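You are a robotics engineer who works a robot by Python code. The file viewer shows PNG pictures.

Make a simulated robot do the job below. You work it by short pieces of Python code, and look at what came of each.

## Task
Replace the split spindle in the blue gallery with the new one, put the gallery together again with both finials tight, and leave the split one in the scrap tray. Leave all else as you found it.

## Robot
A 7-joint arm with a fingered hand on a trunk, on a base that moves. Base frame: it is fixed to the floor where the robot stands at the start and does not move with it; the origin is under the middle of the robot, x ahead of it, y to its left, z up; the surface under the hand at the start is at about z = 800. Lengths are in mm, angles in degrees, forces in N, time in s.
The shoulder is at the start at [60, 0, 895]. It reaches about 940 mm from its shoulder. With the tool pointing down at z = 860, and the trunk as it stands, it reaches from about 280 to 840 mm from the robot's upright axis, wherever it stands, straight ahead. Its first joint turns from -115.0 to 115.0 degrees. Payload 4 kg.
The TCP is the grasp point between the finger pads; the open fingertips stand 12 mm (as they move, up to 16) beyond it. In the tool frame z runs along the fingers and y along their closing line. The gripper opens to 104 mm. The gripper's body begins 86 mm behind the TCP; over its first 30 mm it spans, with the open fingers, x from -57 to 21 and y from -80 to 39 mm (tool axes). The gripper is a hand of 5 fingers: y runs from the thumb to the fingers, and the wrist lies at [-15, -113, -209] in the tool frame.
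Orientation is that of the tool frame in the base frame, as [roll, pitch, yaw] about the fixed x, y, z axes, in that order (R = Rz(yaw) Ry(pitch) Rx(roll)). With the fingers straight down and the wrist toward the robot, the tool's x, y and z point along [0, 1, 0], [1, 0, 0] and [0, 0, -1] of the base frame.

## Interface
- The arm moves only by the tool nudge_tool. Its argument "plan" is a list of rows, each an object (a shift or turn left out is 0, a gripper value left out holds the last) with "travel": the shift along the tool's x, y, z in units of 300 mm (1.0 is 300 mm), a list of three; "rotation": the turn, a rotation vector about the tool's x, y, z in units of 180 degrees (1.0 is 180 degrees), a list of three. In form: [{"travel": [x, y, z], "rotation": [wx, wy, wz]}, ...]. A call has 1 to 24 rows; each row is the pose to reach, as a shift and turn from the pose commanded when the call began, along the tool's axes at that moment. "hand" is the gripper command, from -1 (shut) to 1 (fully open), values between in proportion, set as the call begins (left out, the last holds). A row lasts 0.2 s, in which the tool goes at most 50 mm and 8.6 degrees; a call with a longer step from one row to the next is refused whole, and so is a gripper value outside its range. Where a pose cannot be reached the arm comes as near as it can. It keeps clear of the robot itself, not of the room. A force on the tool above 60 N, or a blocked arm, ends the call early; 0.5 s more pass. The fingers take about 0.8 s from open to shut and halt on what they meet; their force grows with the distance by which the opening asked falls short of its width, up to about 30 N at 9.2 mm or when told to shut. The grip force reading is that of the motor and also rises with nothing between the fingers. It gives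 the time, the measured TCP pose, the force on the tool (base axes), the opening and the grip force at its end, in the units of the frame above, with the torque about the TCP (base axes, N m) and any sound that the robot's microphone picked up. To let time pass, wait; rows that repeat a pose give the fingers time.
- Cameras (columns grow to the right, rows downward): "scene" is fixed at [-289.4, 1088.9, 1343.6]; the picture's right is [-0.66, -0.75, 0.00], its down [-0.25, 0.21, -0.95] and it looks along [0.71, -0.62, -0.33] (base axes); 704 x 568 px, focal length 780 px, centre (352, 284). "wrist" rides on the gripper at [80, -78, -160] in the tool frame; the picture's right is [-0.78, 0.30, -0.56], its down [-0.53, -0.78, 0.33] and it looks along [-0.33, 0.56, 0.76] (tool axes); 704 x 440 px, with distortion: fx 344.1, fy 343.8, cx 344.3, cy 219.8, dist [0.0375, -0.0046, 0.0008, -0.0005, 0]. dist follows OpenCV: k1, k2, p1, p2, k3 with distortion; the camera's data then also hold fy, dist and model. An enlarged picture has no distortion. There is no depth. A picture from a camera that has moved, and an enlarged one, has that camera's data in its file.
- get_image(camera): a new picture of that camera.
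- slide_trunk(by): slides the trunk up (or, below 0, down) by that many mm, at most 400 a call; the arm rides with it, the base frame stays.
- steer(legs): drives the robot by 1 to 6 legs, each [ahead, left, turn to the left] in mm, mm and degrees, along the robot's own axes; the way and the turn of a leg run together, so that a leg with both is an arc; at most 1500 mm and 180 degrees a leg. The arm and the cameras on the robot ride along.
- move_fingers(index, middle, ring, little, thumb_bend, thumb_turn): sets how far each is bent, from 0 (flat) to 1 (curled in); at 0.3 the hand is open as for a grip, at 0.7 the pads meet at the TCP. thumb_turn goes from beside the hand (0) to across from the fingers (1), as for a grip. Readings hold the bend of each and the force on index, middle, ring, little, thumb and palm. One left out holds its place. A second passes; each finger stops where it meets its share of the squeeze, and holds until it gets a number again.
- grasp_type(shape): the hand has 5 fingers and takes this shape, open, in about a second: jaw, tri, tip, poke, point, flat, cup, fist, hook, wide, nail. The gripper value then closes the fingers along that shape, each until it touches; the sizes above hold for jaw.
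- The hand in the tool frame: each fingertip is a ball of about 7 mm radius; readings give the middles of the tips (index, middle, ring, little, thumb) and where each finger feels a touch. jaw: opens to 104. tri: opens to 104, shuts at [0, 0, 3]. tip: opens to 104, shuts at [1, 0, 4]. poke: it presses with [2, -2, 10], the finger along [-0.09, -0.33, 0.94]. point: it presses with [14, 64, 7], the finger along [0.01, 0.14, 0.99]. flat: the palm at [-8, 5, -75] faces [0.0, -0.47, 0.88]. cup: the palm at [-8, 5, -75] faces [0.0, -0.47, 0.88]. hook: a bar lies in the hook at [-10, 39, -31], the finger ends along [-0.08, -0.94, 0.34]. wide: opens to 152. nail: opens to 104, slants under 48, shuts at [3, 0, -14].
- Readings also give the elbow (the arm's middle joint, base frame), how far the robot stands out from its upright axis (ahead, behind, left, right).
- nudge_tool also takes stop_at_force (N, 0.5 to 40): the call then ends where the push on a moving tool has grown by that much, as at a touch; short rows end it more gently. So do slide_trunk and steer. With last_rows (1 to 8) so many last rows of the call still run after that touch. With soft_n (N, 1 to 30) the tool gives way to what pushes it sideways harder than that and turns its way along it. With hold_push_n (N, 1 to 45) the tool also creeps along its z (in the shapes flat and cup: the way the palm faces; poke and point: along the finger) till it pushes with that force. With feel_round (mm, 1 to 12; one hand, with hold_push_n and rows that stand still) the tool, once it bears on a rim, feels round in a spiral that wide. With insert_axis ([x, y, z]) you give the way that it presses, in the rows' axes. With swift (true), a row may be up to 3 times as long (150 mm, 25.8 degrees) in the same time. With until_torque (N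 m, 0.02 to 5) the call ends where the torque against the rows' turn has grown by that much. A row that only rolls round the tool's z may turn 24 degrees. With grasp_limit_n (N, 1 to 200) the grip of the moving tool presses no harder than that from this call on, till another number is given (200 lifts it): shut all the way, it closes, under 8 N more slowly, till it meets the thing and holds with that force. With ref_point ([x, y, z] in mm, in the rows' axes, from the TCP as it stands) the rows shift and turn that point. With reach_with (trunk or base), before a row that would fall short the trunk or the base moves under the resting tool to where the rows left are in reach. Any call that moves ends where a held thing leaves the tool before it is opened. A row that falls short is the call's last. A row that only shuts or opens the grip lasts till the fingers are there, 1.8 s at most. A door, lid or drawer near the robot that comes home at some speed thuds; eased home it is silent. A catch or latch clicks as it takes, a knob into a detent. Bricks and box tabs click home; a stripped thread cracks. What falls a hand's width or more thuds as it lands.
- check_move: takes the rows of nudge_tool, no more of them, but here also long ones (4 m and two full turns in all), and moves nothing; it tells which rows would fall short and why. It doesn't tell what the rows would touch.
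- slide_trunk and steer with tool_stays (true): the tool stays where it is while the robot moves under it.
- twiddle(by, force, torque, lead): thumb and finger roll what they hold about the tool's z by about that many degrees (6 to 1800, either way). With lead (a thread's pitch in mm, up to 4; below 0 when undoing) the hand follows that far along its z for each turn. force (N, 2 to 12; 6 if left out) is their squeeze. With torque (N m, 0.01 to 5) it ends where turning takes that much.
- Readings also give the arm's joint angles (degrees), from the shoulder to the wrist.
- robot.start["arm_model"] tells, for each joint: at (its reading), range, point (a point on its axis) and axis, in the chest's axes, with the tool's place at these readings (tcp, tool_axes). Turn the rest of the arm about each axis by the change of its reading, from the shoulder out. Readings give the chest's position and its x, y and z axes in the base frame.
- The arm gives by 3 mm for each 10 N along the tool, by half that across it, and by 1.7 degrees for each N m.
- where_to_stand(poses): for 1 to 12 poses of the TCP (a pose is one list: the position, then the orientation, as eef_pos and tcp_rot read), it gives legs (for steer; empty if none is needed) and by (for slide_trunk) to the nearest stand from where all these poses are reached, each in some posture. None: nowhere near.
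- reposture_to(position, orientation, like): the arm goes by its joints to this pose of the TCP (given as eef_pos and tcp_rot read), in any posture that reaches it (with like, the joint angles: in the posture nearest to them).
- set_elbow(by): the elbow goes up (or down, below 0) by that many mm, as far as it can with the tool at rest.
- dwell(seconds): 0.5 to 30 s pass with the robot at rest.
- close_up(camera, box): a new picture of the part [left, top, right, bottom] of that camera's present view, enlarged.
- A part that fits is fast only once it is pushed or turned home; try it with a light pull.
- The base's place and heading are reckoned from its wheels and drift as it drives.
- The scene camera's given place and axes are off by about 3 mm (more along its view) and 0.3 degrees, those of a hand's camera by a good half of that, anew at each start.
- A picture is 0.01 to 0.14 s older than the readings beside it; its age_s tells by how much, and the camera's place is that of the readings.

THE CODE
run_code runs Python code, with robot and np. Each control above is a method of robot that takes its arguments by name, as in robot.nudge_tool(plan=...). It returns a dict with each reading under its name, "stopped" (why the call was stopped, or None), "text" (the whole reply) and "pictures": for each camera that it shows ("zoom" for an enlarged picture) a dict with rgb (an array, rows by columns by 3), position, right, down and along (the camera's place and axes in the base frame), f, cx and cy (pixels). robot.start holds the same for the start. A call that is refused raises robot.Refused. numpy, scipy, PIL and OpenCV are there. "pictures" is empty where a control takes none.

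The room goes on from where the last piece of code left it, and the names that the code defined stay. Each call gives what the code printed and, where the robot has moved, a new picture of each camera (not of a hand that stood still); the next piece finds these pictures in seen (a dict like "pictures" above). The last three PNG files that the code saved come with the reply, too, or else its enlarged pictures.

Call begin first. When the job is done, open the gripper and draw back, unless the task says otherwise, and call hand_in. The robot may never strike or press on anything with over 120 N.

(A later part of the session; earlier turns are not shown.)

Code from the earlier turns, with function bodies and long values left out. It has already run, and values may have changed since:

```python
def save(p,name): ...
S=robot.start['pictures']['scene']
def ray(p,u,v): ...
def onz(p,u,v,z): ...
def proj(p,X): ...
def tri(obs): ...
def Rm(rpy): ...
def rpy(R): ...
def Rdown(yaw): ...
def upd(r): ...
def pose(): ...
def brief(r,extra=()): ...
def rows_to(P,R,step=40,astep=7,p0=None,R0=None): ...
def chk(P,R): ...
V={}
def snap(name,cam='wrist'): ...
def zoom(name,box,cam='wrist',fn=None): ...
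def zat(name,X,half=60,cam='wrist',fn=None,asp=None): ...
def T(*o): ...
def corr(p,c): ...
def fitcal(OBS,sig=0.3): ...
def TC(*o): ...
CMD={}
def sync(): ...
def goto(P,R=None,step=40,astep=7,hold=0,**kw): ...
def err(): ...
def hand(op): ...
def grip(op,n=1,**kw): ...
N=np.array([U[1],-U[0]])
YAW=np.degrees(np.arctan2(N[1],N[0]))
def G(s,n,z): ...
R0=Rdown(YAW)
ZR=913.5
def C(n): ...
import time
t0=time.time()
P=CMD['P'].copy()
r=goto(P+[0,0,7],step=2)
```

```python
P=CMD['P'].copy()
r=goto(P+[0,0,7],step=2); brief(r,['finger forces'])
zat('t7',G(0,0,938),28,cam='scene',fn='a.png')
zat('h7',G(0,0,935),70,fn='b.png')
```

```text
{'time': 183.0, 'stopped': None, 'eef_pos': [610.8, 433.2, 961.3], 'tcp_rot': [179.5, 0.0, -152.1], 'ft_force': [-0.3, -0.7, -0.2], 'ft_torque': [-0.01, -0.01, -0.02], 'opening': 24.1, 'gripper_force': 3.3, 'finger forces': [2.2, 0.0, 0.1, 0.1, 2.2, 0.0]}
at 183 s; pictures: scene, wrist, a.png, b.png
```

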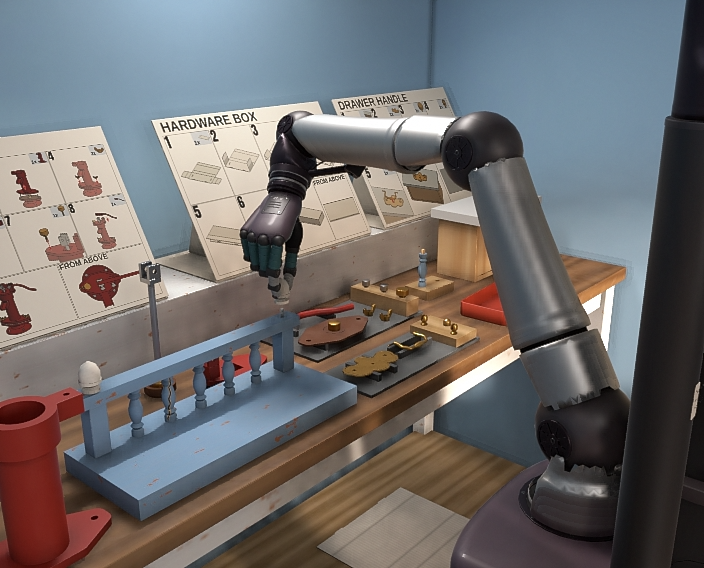

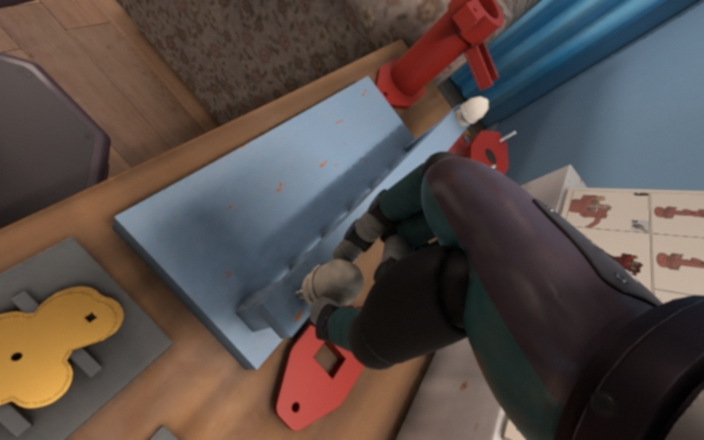

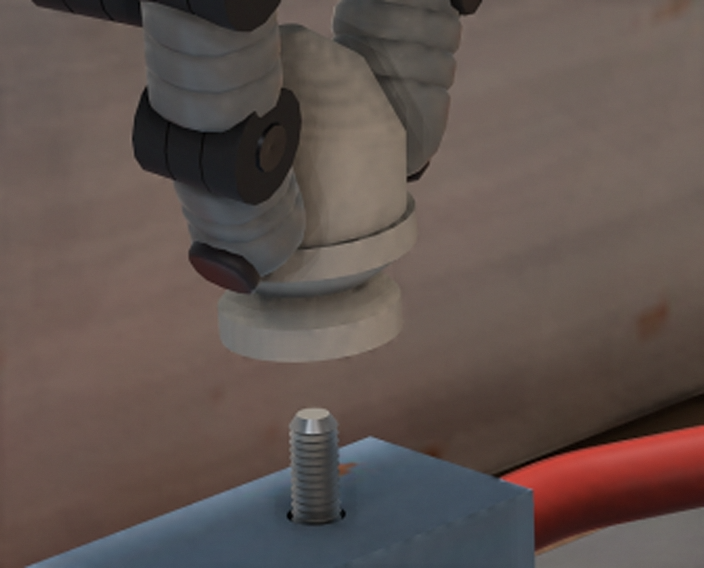

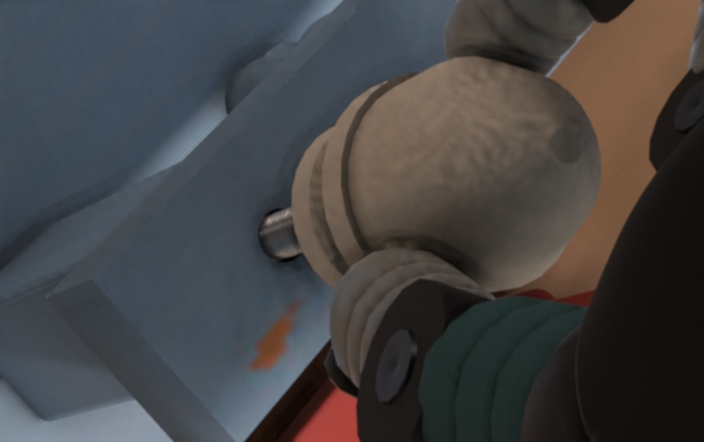

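```python
P=CMD['P'].copy()
r=goto(P+[0,0,25],step=10)
r=goto(G(20,-40,990),R0,step=15,astep=6); brief(r,['finger forces','joint angles'])
zat('studR1',G(0,0,920),70,fn='a.png')
r=goto(G(20,-76,960),R0,step=15)
r=goto(G(20,-76,875),R0,step=15,hold=1); brief(r,['finger forces']); print(err())
zat('t8',G(20,-76,870),70,cam='scene',fn='b.png')
zat('h8',G(20,-76,870),70,fn='c.png')
```

```text
{'time': 188.7, 'stopped': None, 'eef_pos': [568.1, 447.8, 991.2], 'tcp_rot': [-179.9, 0.3, 97.9], 'ft_force': [0.0, -0.6, 0.8], 'ft_torque': [0.01, -0.02, -0.04], 'opening': 24.1, 'gripper_force': 3.3, 'finger forces': [2.2, 0.1, 0.1, 0.1, 2.2, 0.0], 'joint angles': [7.0, -2.6, 7.9, 100.0, -2.3, 45.8, 4.0]}
{'time': 191.9, 'stopped': None, 'eef_pos': [531.9, 441.4, 874.9], 'tcp_rot': [-179.8, 0.3, 97.9], 'ft_force': [-0.3, 0.4, -0.4], 'ft_torque': [-0.01, 0.01, -0.02], 'opening': 24.1, 'gripper_force': 3.3, 'finger forces': [2.2, 0.0, 0.0, 0.0, 2.2, 0.0]}
(array([-0.4, -1.3, -0.1]), array([-0.3,  0.2, -0.1]))
at 192 s; pictures: scene, wrist, a.png, b.png, c.png
```

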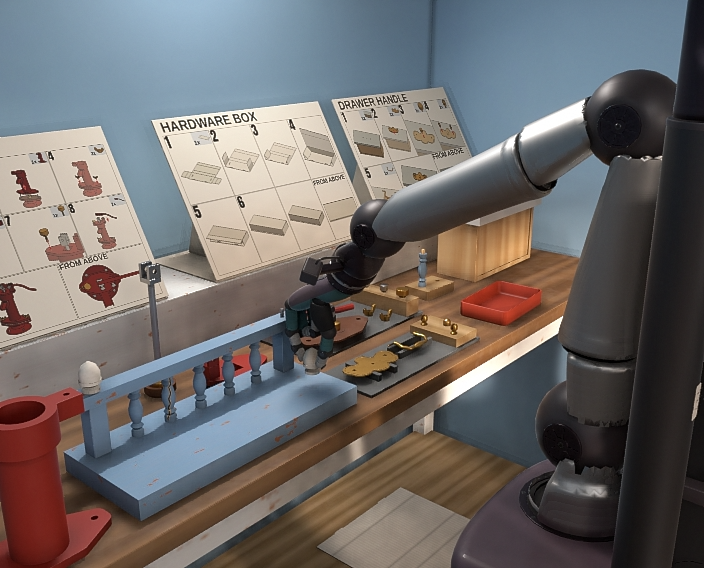

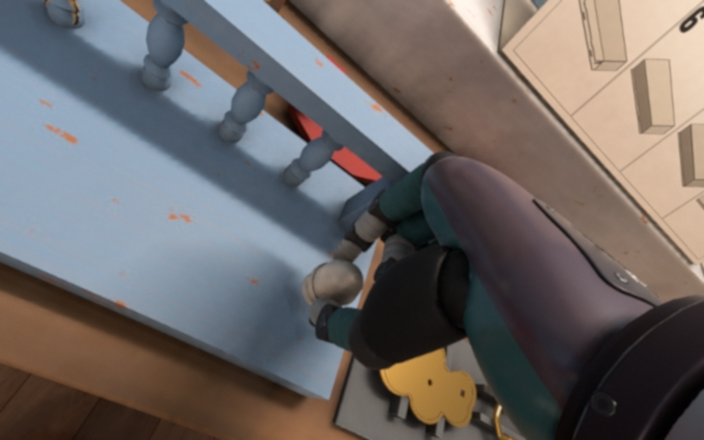

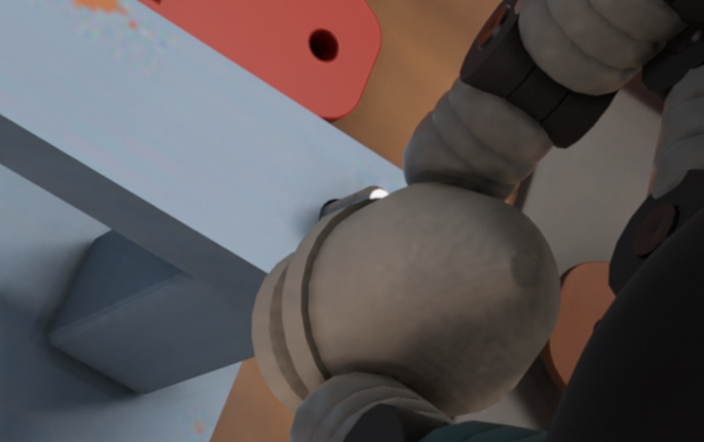

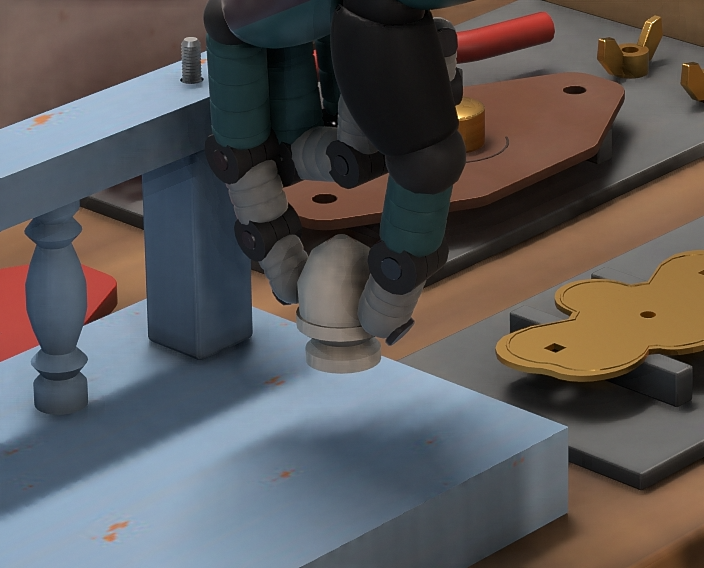

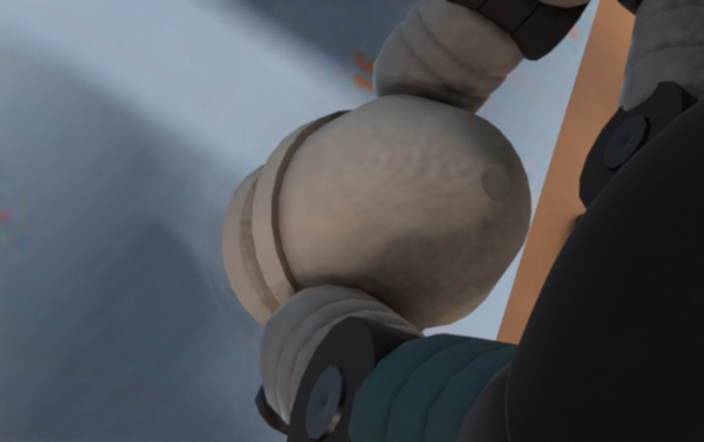

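```python
r=goto(G(20,-76,862),R0,step=5); brief(r,['finger forces'])
r=goto(G(20,-76,851),R0,step=1,stop_at_force=1.5); brief(r,['finger forces','touch'])
zat('t9',G(20,-76,850),35,cam='scene',fn='b.png')
zat('h9',G(20,-76,850),70,fn='c.png')
```

```text
{'time': 193.0, 'stopped': None, 'eef_pos': [532.8, 441.9, 862.8], 'tcp_rot': [-179.8, 0.3, 97.9], 'ft_force': [0.2, 0.0, -0.8], 'ft_torque': [0.0, -0.01, -0.01], 'opening': 24.1, 'gripper_force': 2.8, 'finger forces': [2.2, 0.0, 0.1, 0.0, 2.1, 0.1]}
{'time': 195.8, 'stopped': None, 'eef_pos': [532.7, 440.4, 851.6], 'tcp_rot': [-179.9, 0.3, 97.9], 'ft_force': [0.3, -0.8, 1.8], 'ft_torque': [0.01, -0.02, 0.0], 'opening': 24.4, 'gripper_force': 2.9, 'finger forces': [2.4, 0.0, 0.0, 0.0, 2.3, 0.0], 'touch': [[-1.2, 12.8, 2.5], None, None, None, [-0.9, -12.0, 2.5]]}
at 196 s; pictures: scene, wrist, b.png, c.png
```

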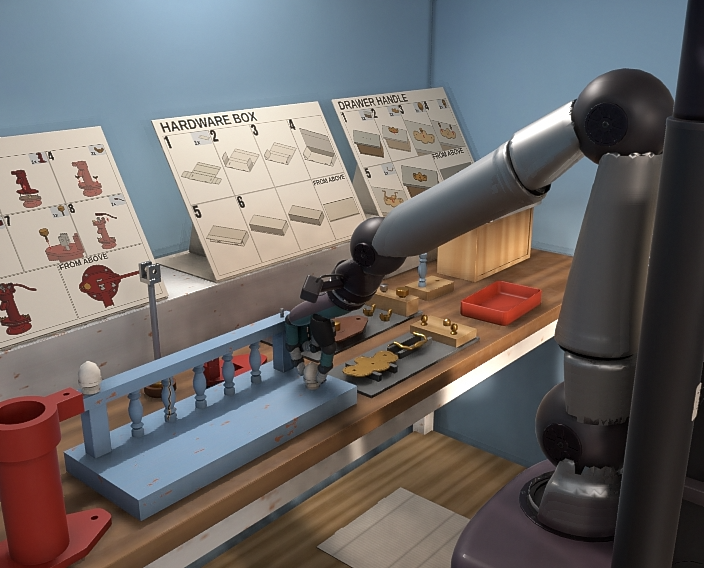

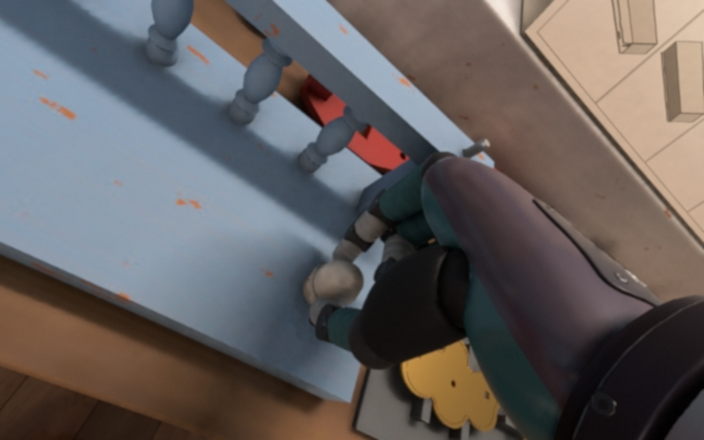

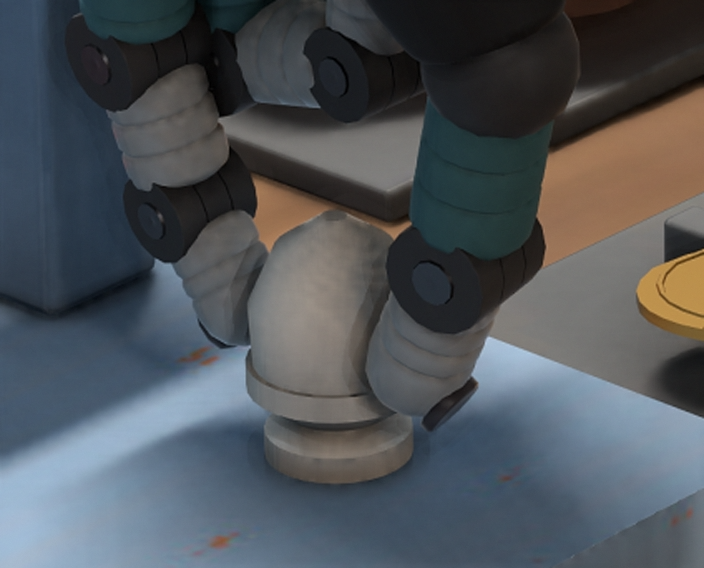

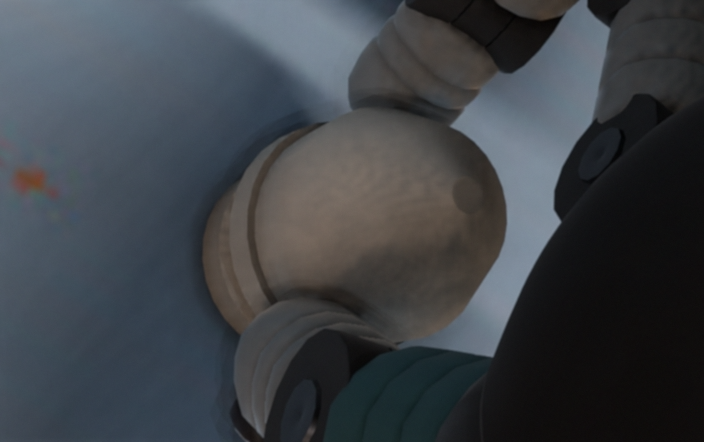

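```python
r=grip(36,3); brief(r,['finger forces'])
zat('fR_down',G(20,-76,850),70,fn='a.png')
r=goto(G(20,-76,900),R0,step=8)
zat('fR_down2',G(20,-76,850),60)
zat('t10',G(20,-76,850),35,cam='scene',fn='b.png')
r=goto(G(20,-70,1010),R0,step=30)
r=goto(G(250,-40,1030),R0,hand=hand(50)); snap('g8')
r=goto(G(325,0,1020),Rdown(70)); snap('g9'); brief(r,['joint angles'])
```

```text
{'time': 197.6, 'stopped': None, 'eef_pos': [532.5, 440.5, 851.3], 'tcp_rot': [-179.8, 0.3, 97.9], 'ft_force': [-0.4, 0.4, 0.1], 'ft_torque': [-0.02, -0.01, 0.01], 'opening': 36.8, 'gripper_force': 0.2, 'finger forces': [0.0, 0.1, 0.0, 0.1, 0.1, 0.0]}
{'time': 205.2, 'stopped': None, 'eef_pos': [567.6, 754.6, 1018.6], 'tcp_rot': [-179.8, -0.2, 160.0], 'ft_force': [-0.4, -0.1, 0.3], 'ft_torque': [0.01, 0.01, 0.02], 'opening': 49.3, 'gripper_force': 0.1, 'joint angles': [0.4, 30.7, 45.1, 61.3, -6.5, 61.7, -24.9]}
at 205 s; pictures: scene, wrist, a.png, b.png
```

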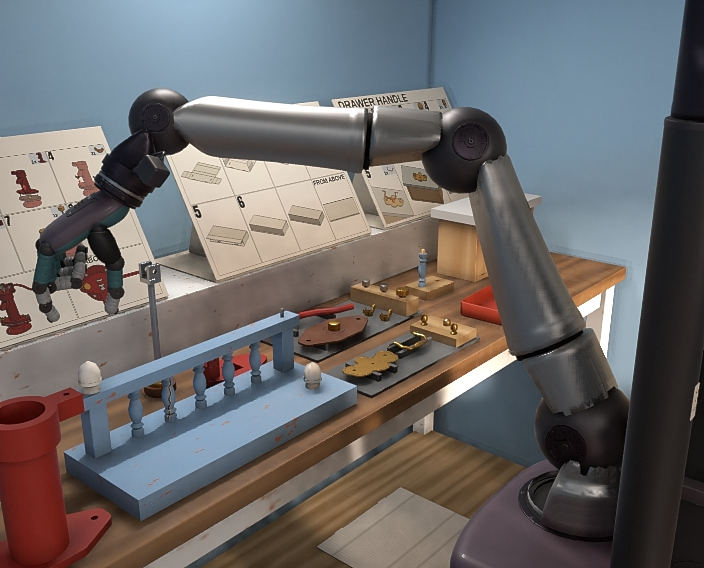

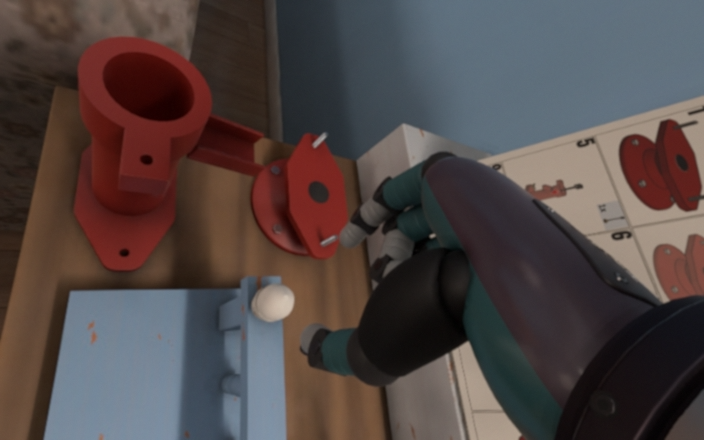

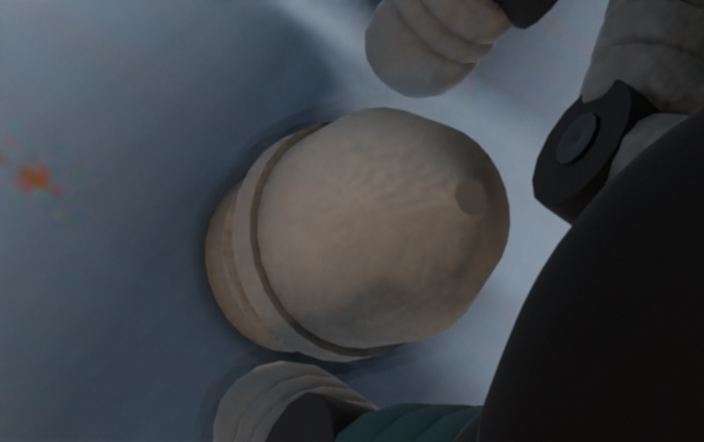

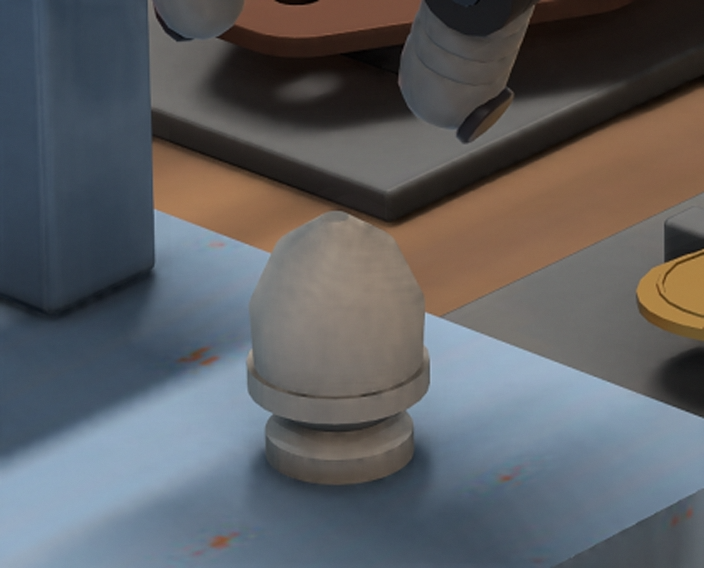

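```python
V['S']=S
print('pump lug hole',T(('g9',146,159),('S',66,394)))
print('rod top',T(('g1',380,92),('S',150,265)))
zat('hl0',G(325,0,945),70,fn='c.png')
r=goto(G(325,2,1000),R0)
r=goto(G(325,2,968),R0,step=15,hold=2); print(err(),r['joint angles'])
zat('hl1',G(325,0,945),70,fn='a.png')
zat('tl',G(325,0,945),55,cam='scene',fn='b.png')
```

```text
pump lug hole (array([463.6, 827.9, 966.4]), array([0.9, 0.9]))
rod top (array([722.1, 595.7, 999.5]), array([1.2, 1.2]))
(array([ 0.6, -0.8, -0.7]), array([-0.1,  0.3, -0.1])) [-26.4, 25.2, 18.6, 71.6, -37.6, 60.7, 55.5]
at 209 s; pictures: scene, wrist, c.png, a.png, b.png
```

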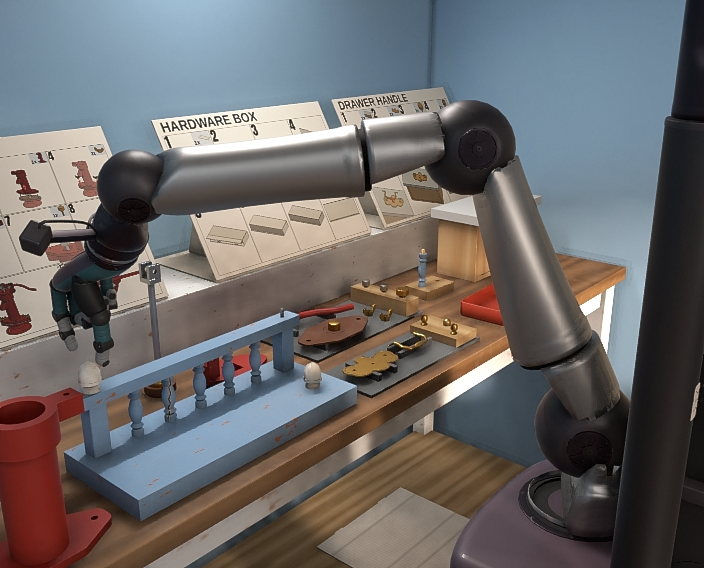

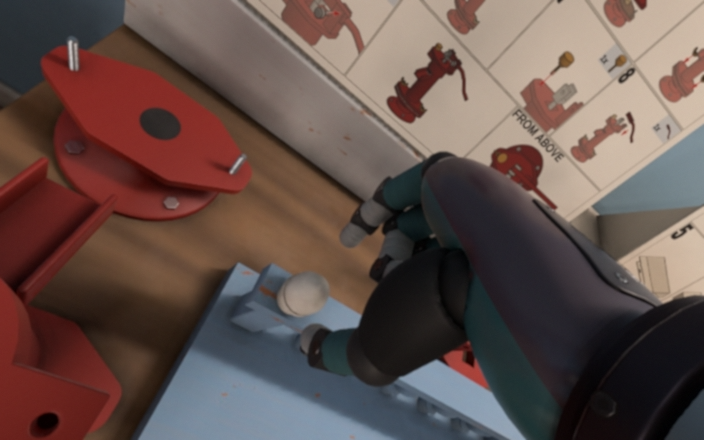

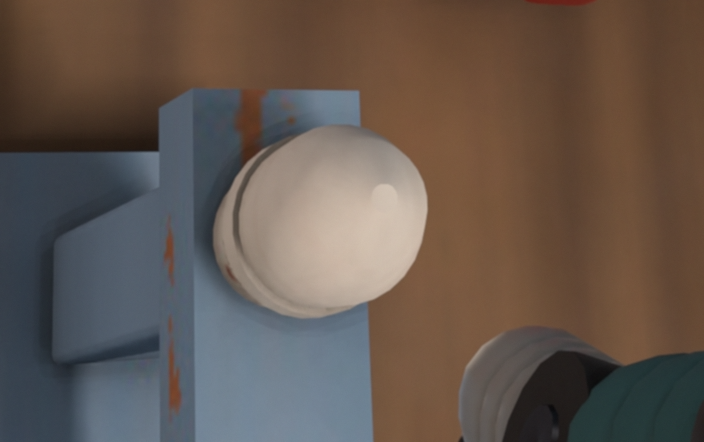

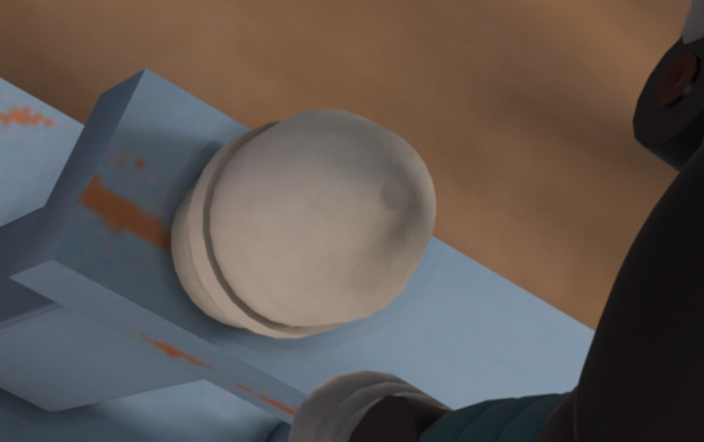

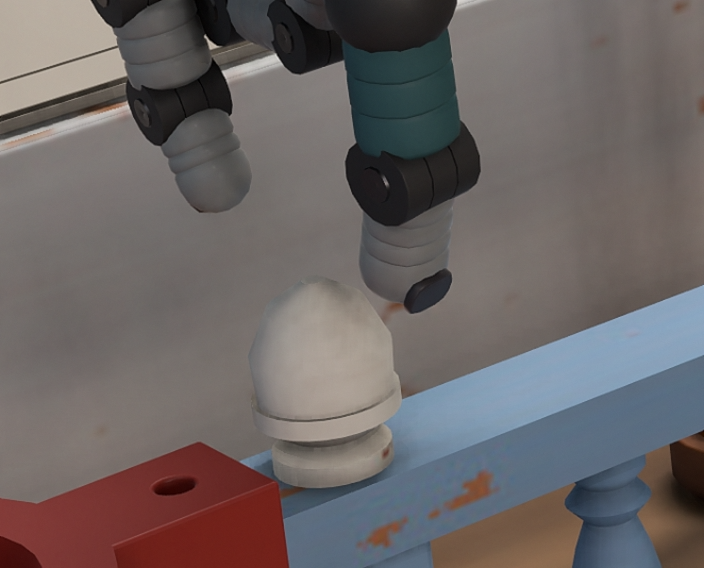

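```python
X=onz(C('hl1'),396,192,ZR+38); print(X, pose()[0], X-pose()[0], CMD['P'])
X0=onz(C('hl0'),385,196,ZR+38); print(X0)
print(TC(('hl0',385,196),('hl1',396,192),('g5z',449,154),('g6z',447,208),('g7z',434,164)))
PL=(X[:2]+X0[:2])/2; print(PL)
r=goto([*PL,937.0],R0,step=10,hold=2); print(err())
r=grip(0,2,grasp_limit_n=6); brief(r,['fingertips','finger forces','touch','mean force'])
zat('hl2',G(325,0,935),70,fn='a.png')
zat('tl2',G(325,0,935),55,cam='scene',fn='b.png')
```

```text
[568.1 753.9 951.5] [567.9 754.7 967.3] [  0.2  -0.8 -15.8] [567.3 755.5 968. ]
[567.9 757.3 951.5]
(array([565.5, 755.6, 957.3]), array([0.5, 0.6, 0.6, 0.6, 0.6]))
[568.  755.6]
(array([ 0.8, -2.3,  0.6]), array([-0.1,  0.3, -0.1]))
{'time': 212.5, 'stopped': None, 'eef_pos': [569.1, 754.8, 935.5], 'tcp_rot': [-179.7, 0.1, 97.9], 'ft_force': [-0.8, -1.3, 0.1], 'ft_torque': [-0.02, 0.0, -0.02], 'opening': 18.0, 'gripper_force': 6.7, 'fingertips': [[-0.6, 15.0, 3.7], [-8.9, -4.3, -54.9], [-24.9, -5.9, -63.1], [-36.2, -7.9, -68.0], [-0.3, -20.0, 2.4]], 'finger forces': [5.8, 0.0, 0.1, 0.0, 6.3, 0.0], 'touch': [[1.1, 11.3, 4.4], None, None, None, [0.1, -15.2, 3.3]], 'mean force': [-0.2, 0.07, -0.07]}
at 212 s; pictures: scene, wrist, a.png, b.png
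```

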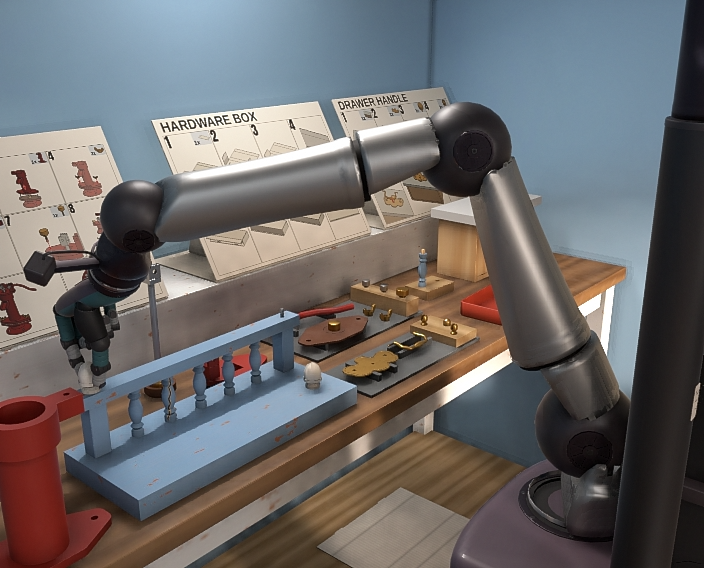

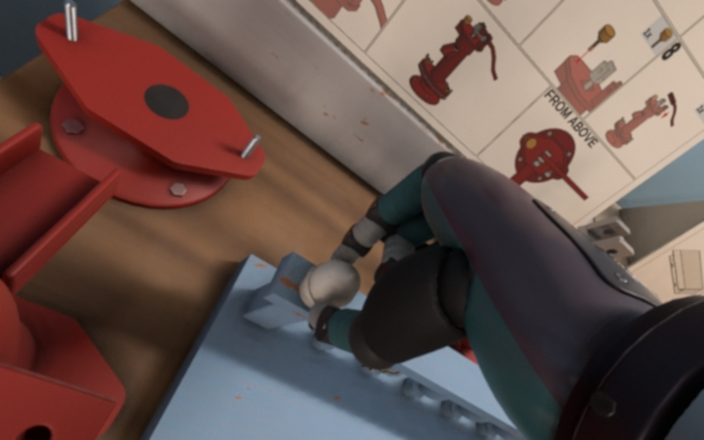

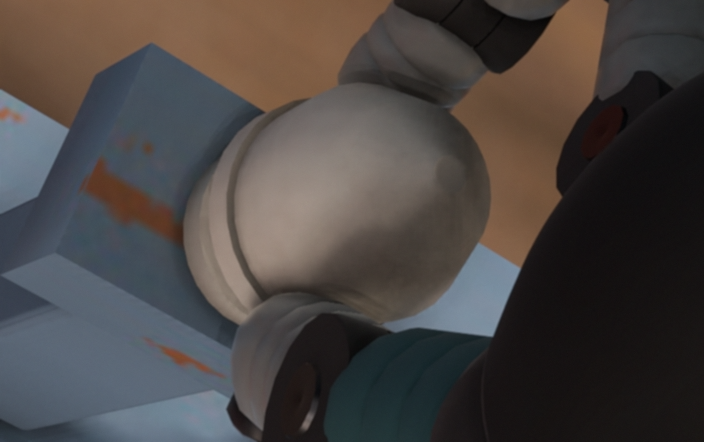

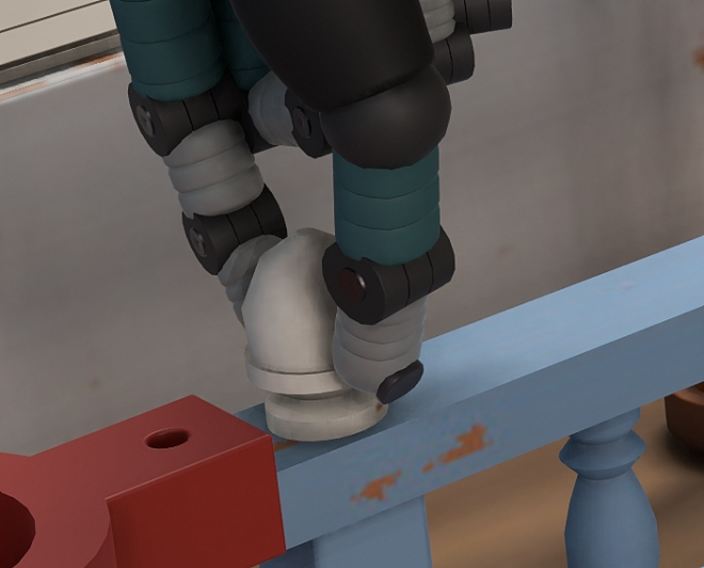

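```python
def intool(n,u,v,zt):
    p=C(n); P,R=V[n]['tcp']; o,d=ray(p,u,v); o=R.T@(o-P); d=R.T@d; return o+d*(zt-o[2])/d[2]
print(intool('h2',452,167,-13),intool('hl2',448,175,-13),intool('hl2',448,175,-16))
r=grip(34,2)
PL=PL-2*N
r=goto([*PL,937.5],R0,step=10,hold=2); print(err())
r=grip(0,3,grasp_limit_n=14); brief(r,['fingertips','finger forces','touch','mean force'])
for k in range(1,13):
    r=goto(CMD['P'],Rdown(YAW+2*k),hold=1); print(k*2,r['ft_torque'],r['finger forces'],r['touch'][0],r['touch'][4])
zat('hl3',G(325,0,935),70,fn='a.png')
zat('tl3',G(325,0,935),55,cam='scene',fn='b.png')
```

```text
[ -1.    3.2 -13. ] [ -2.   -0.2 -13. ] [ -0.3  -1.9 -16. ]
(array([-0.4, -1.5, -0.2]), array([-0.1,  0.3, -0.1]))
{'time': 216.6, 'stopped': None, 'eef_pos': [565.6, 753.5, 936.9], 'tcp_rot': [-179.7, 0.1, 97.8], 'ft_force': [-1.3, -1.7, 0.4], 'ft_torque': [-0.02, -0.02, -0.01], 'opening': 19.7, 'gripper_force': 14.4, 'fingertips': [[-0.1, 16.7, 4.5], [-7.8, -4.1, -56.2], [-24.3, -7.0, -62.9], [-36.1, -6.4, -69.0], [0.7, -17.5, 3.1]], 'finger forces': [12.7, 0.0, 0.0, 0.1, 13.3, 0.0], 'touch': [[1.1, 12.9, 4.0], None, None, None, [-0.6, -12.3, 1.9]], 'mean force': [0.0, -0.28, 0.32]}
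2 [0.0, -0.01, -0.05] [12.7, 0.1, 0.0, 0.1, 13.5, 0.1] [0.7, 12.5, 4.6] [1.9, -13.1, 1.5]
4 [0.02, -0.04, -0.05] [12.6, 0.1, 0.1, 0.0, 13.5, 0.1] [0.5, 11.6, 3.9] [1.4, -12.6, 2.3]
6 [-0.02, -0.02, -0.05] [7.0, 0.0, 0.1, 0.1, 7.1, 0.0] [1.6, 11.4, 3.3] [-0.6, -13.4, 3.0]
8 [0.0, 0.01, -0.01] [12.7, 0.0, 0.0, 0.1, 13.6, 0.1] [0.8, 11.9, 3.9] [0.0, -13.0, 3.4]
10 [-0.07, 0.0, -0.05] [6.5, 0.0, 0.1, 0.0, 7.0, 0.1] [0.7, 11.9, 3.4] [0.6, -13.5, 3.2]
12 [0.0, 0.01, -0.03] [6.4, 0.0, 0.0, 0.0, 6.9, 0.1] [0.8, 12.1, 3.6] [1.0, -12.9, 2.9]
14 [-0.05, 0.05, -0.01] [6.8, 0.0, 0.1, 0.0, 7.4, 0.1] [1.7, 11.9, 3.5] [0.8, -13.7, 3.4]
16 [-0.01, 0.01, 0.01] [5.7, 0.0, 0.1, 0.0, 6.3, 0.0] [1.3, 12.1, 3.7] [0.2, -13.3, 2.7]
18 [0.01, -0.03, 0.01] [6.4, 0.0, 0.1, 0.1, 5.9, 0.1] [1.0, 12.2, 4.3] [1.9, -13.0, 2.2]
20 [-0.01, 0.01, -0.04] [5.6, 0.0, 0.0, 0.0, 6.5, 0.0] [0.9, 12.6, 3.7] [1.1, -12.4, 2.6]
22 [-0.03, -0.01, -0.04] [5.6, 0.0, 0.0, 0.1, 6.5, 0.1] [0.3, 12.0, 4.1] [1.4, -13.1, 2.0]
24 [0.0, 0.0, 0.0] [6.0, 0.0, 0.1, 0.0, 6.2, 0.0] [1.0, 13.1, 3.9] [0.1, -13.4, 3.7]
at 226 s; pictures: scene, wrist, a.png, b.png
```

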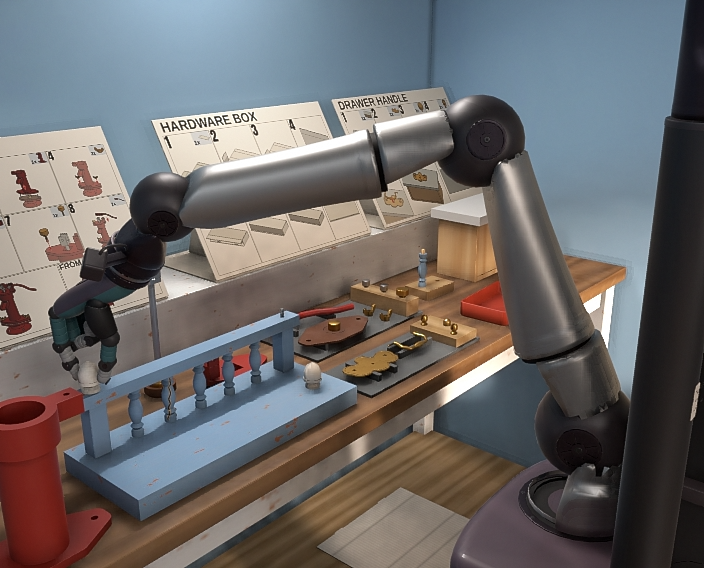

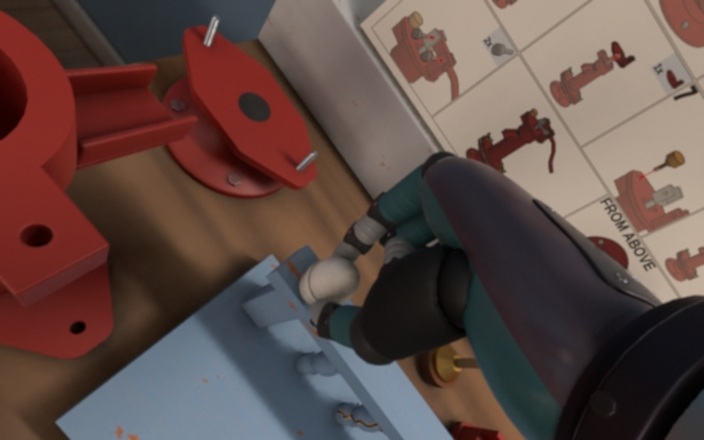

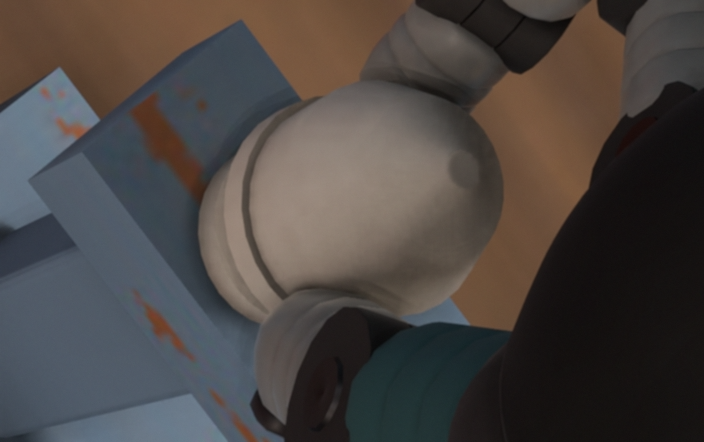

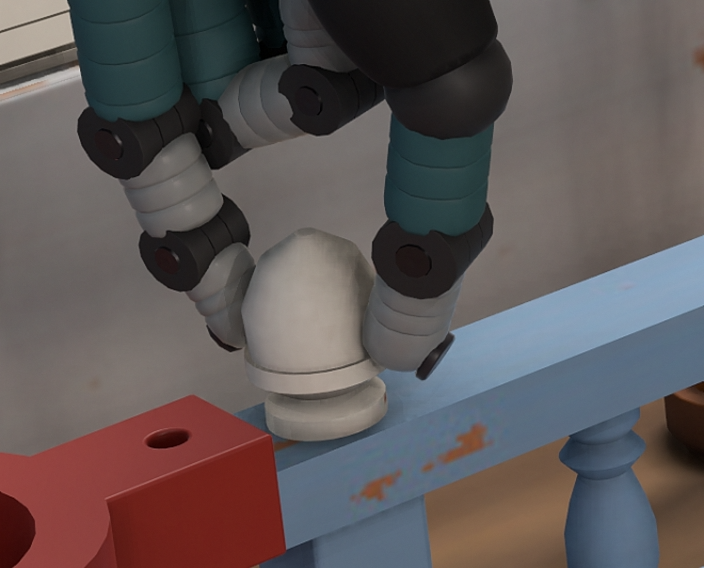

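```python
r=grip(32,2)
r=goto([*PL,937.5],Rdown(-5),hold=1); print(err())
r=upd(robot.twiddle(by=-1800,force=6,lead=-1.0)); print(r['text'])
zat('hl4',G(325,0,940),70,fn='a.png')
zat('tl4',G(325,0,935),45,cam='scene',fn='b.png')
```

```text
(array([ 2. , -1.4, -0.7]), array([-0.3,  0. , -0.2]))
time: 298.8
eef_pos: [566.6, 755.5, 939.0]
tcp_rot: [-179.5, 0.2, -145.8]
ft_force: [-0.7, -0.4, 0.1]
mean force: [0.54, 0.15, -0.28]
ft_torque: [0.0, 0.01, -0.01]
opening: 29.3
gripper_force: 0.0
shape: tip
bend: [0.57, 0.93, 0.95, 0.97, 0.59, 1.0]
finger forces: [0.0, 0.0, 0.0, 0.0, 0.1, 0.1]
fingertips: [[-0.7, 22.3, 4.1], [-8.6, -3.5, -48.5], [-24.5, -6.6, -56.1], [-36.1, -7.6, -63.5], [0.0, -23.0, 3.8]]
joint angles: [-4.3, 51.0, 49.2, 43.8, -0.6, 87.7, -77.4]
elbow: [395.0, 417.7, 1117.3]
trunk travel left (down, up): [-475.0, 515.0]
robot x, y, heading: [76.3, 343.1, 9.8]
stands out: [676.0, 276.0, 373.0, 276.0]
chest position: [75.6, 344.9, 894.3]
chest axes: [[0.9853, 0.1708, -0.002], [-0.1708, 0.9853, -0.0013], [0.0017, 0.0016, 1.0]]
fingers rolled: -610.0
strokes: 7
at 299 s; pictures: scene, wrist, a.png, b.png
```

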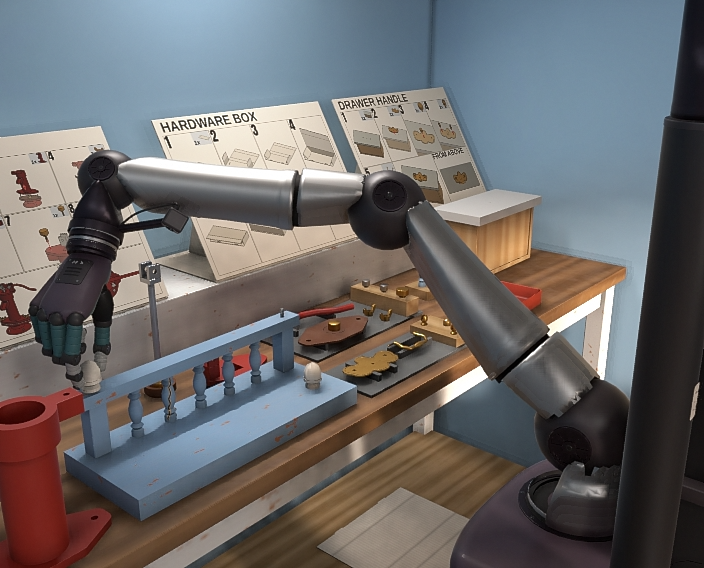

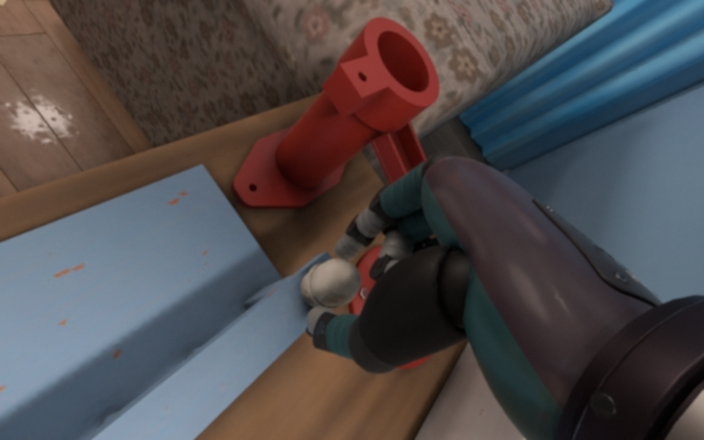

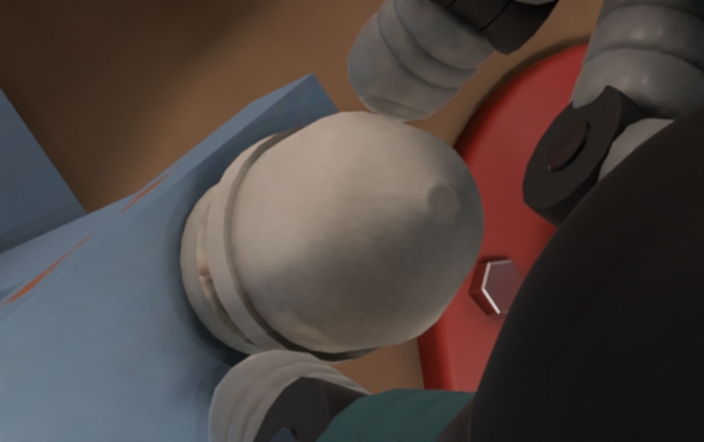

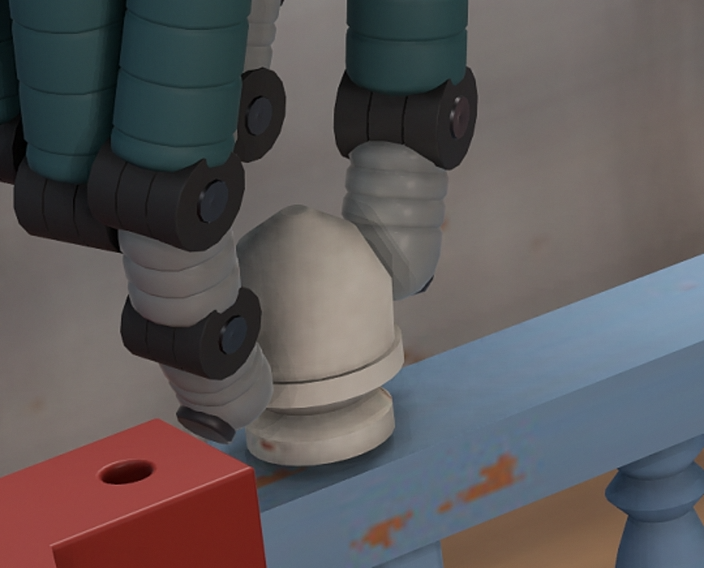

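```python
sync()
r=goto([*PL,939.3],Rdown(-5),hold=1); print(err(),r['joint angles'])
r=upd(robot.twiddle(by=-1440,force=6,lead=-1.0)); print(r['text'])
zat('hl5',G(325,0,940),70,fn='a.png')
zat('tl5',G(325,0,935),45,cam='scene',fn='b.png')
```

```text
(array([-0.7, -0.2,  0.7]), array([-0.1,  0. ,  0.2])) [-42.3, 27.4, -1.5, 71.8, -33.3, 62.3, 66.9]
time: 371.5
eef_pos: [566.1, 756.2, 941.3]
tcp_rot: [179.5, 0.7, -145.3]
ft_force: [-0.7, 0.1, -0.4]
mean force: [0.18, 0.28, -0.12]
ft_torque: [-0.04, 0.01, 0.01]
opening: 26.5
gripper_force: 0.2
shape: tip
bend: [0.58, 0.93, 0.95, 0.97, 0.59, 1.0]
finger forces: [0.1, 0.0, 0.0, 0.1, 0.0, 0.1]
fingertips: [[-0.2, 20.8, 5.4], [-8.2, -3.9, -47.0], [-25.2, -7.0, -54.7], [-35.9, -7.4, -63.1], [-0.6, -22.4, 3.1]]
joint angles: [-5.2, 49.6, 44.1, 44.3, 4.8, 87.4, -80.1]
elbow: [388.1, 424.2, 1122.6]
trunk travel left (down, up): [-475.0, 515.0]
robot x, y, heading: [76.3, 343.1, 9.8]
stands out: [676.0, 276.0, 371.0, 276.0]
chest position: [75.6, 344.9, 894.3]
chest axes: [[0.9853, 0.1708, -0.0019], [-0.1708, 0.9853, -0.0013], [0.0017, 0.0016, 1.0]]
fingers rolled: -610.0
strokes: 7
at 371 s; pictures: scene, wrist, a.png, b.png
```

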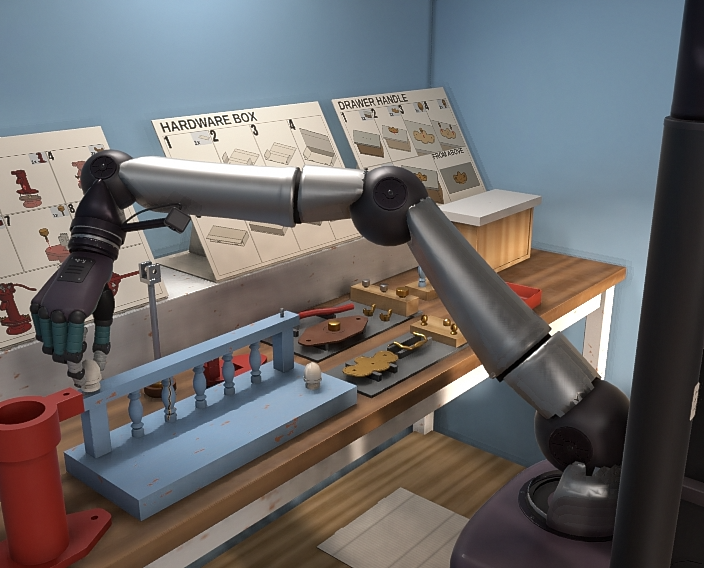

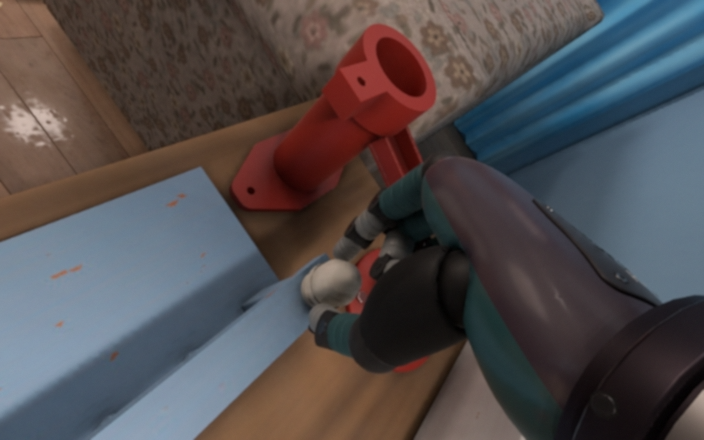

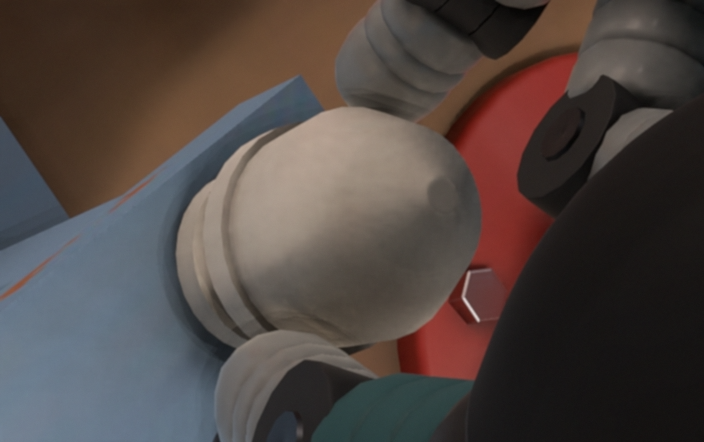

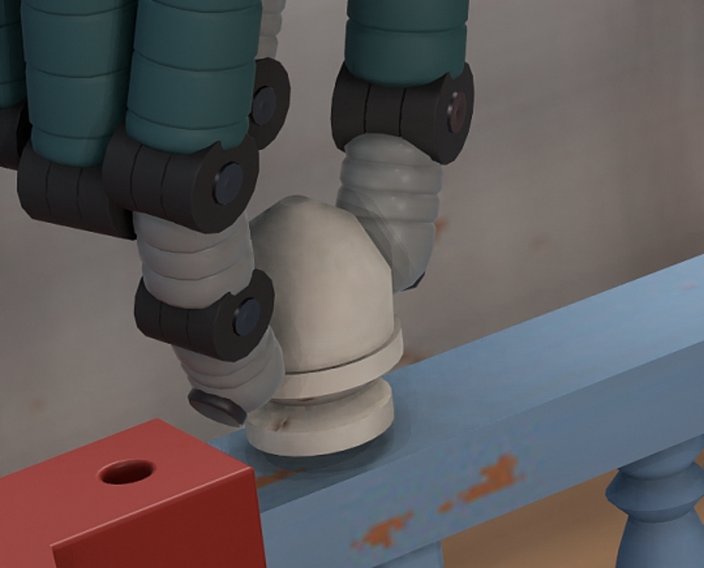

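```python
sync()
r=goto([*PL,941.0],Rdown(-5),hold=1); print(err(),r['joint angles'])
r=upd(robot.twiddle(by=-1080,force=6,lead=-1.0)); print(r['text'])
zat('hl6',G(325,0,940),70,fn='a.png')
zat('tl6',G(325,0,935),45,cam='scene',fn='b.png')
```

```text
(array([-0.7, -1.6, -0.3]), array([ 0.1,  0.1, -0.1])) [-45.7, 27.3, -6.6, 71.9, -30.6, 61.5, 65.6]
time: 396.6
eef_pos: [567.1, 754.4, 946.2]
tcp_rot: [-179.9, 0.4, -145.2]
ft_force: [0.1, -0.7, -0.2]
ft_torque: [0.02, 0.0, 0.0]
opening: 19.8
gripper_force: 6.5
shape: tip
bend: [0.62, 1.0, 1.0, 1.0, 0.62, 1.0]
finger forces: [6.1, 0.0, 0.0, 0.1, 6.0, 0.0]
fingertips: [[0.6, 16.5, 4.5], [-9.9, -2.0, -58.8], [-25.5, -3.9, -66.2], [-37.8, -5.8, -70.5], [-1.3, -19.0, 3.5]]
touch: [[0.3, 12.6, 4.9], -, -, -, [-0.6, -13.7, 1.9]]
joint angles: [-6.7, 49.5, 42.1, 42.4, 5.5, 89.0, -79.9]
elbow: [389.3, 429.4, 1125.1]
trunk travel left (down, up): [-475.0, 515.0]
robot x, y, heading: [76.3, 343.1, 9.8]
stands out: [677.0, 276.0, 373.0, 276.0]
chest position: [75.6, 345.0, 894.3]
chest axes: [[0.9853, 0.1708, -0.0019], [-0.1708, 0.9853, -0.0013], [0.0017, 0.0016, 1.0]]
fingers rolled: -250.0
strokes: 3
stopped: it has come off its thread and is still held
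at 397 s; pictures: scene, wrist, a.png, b.png
```

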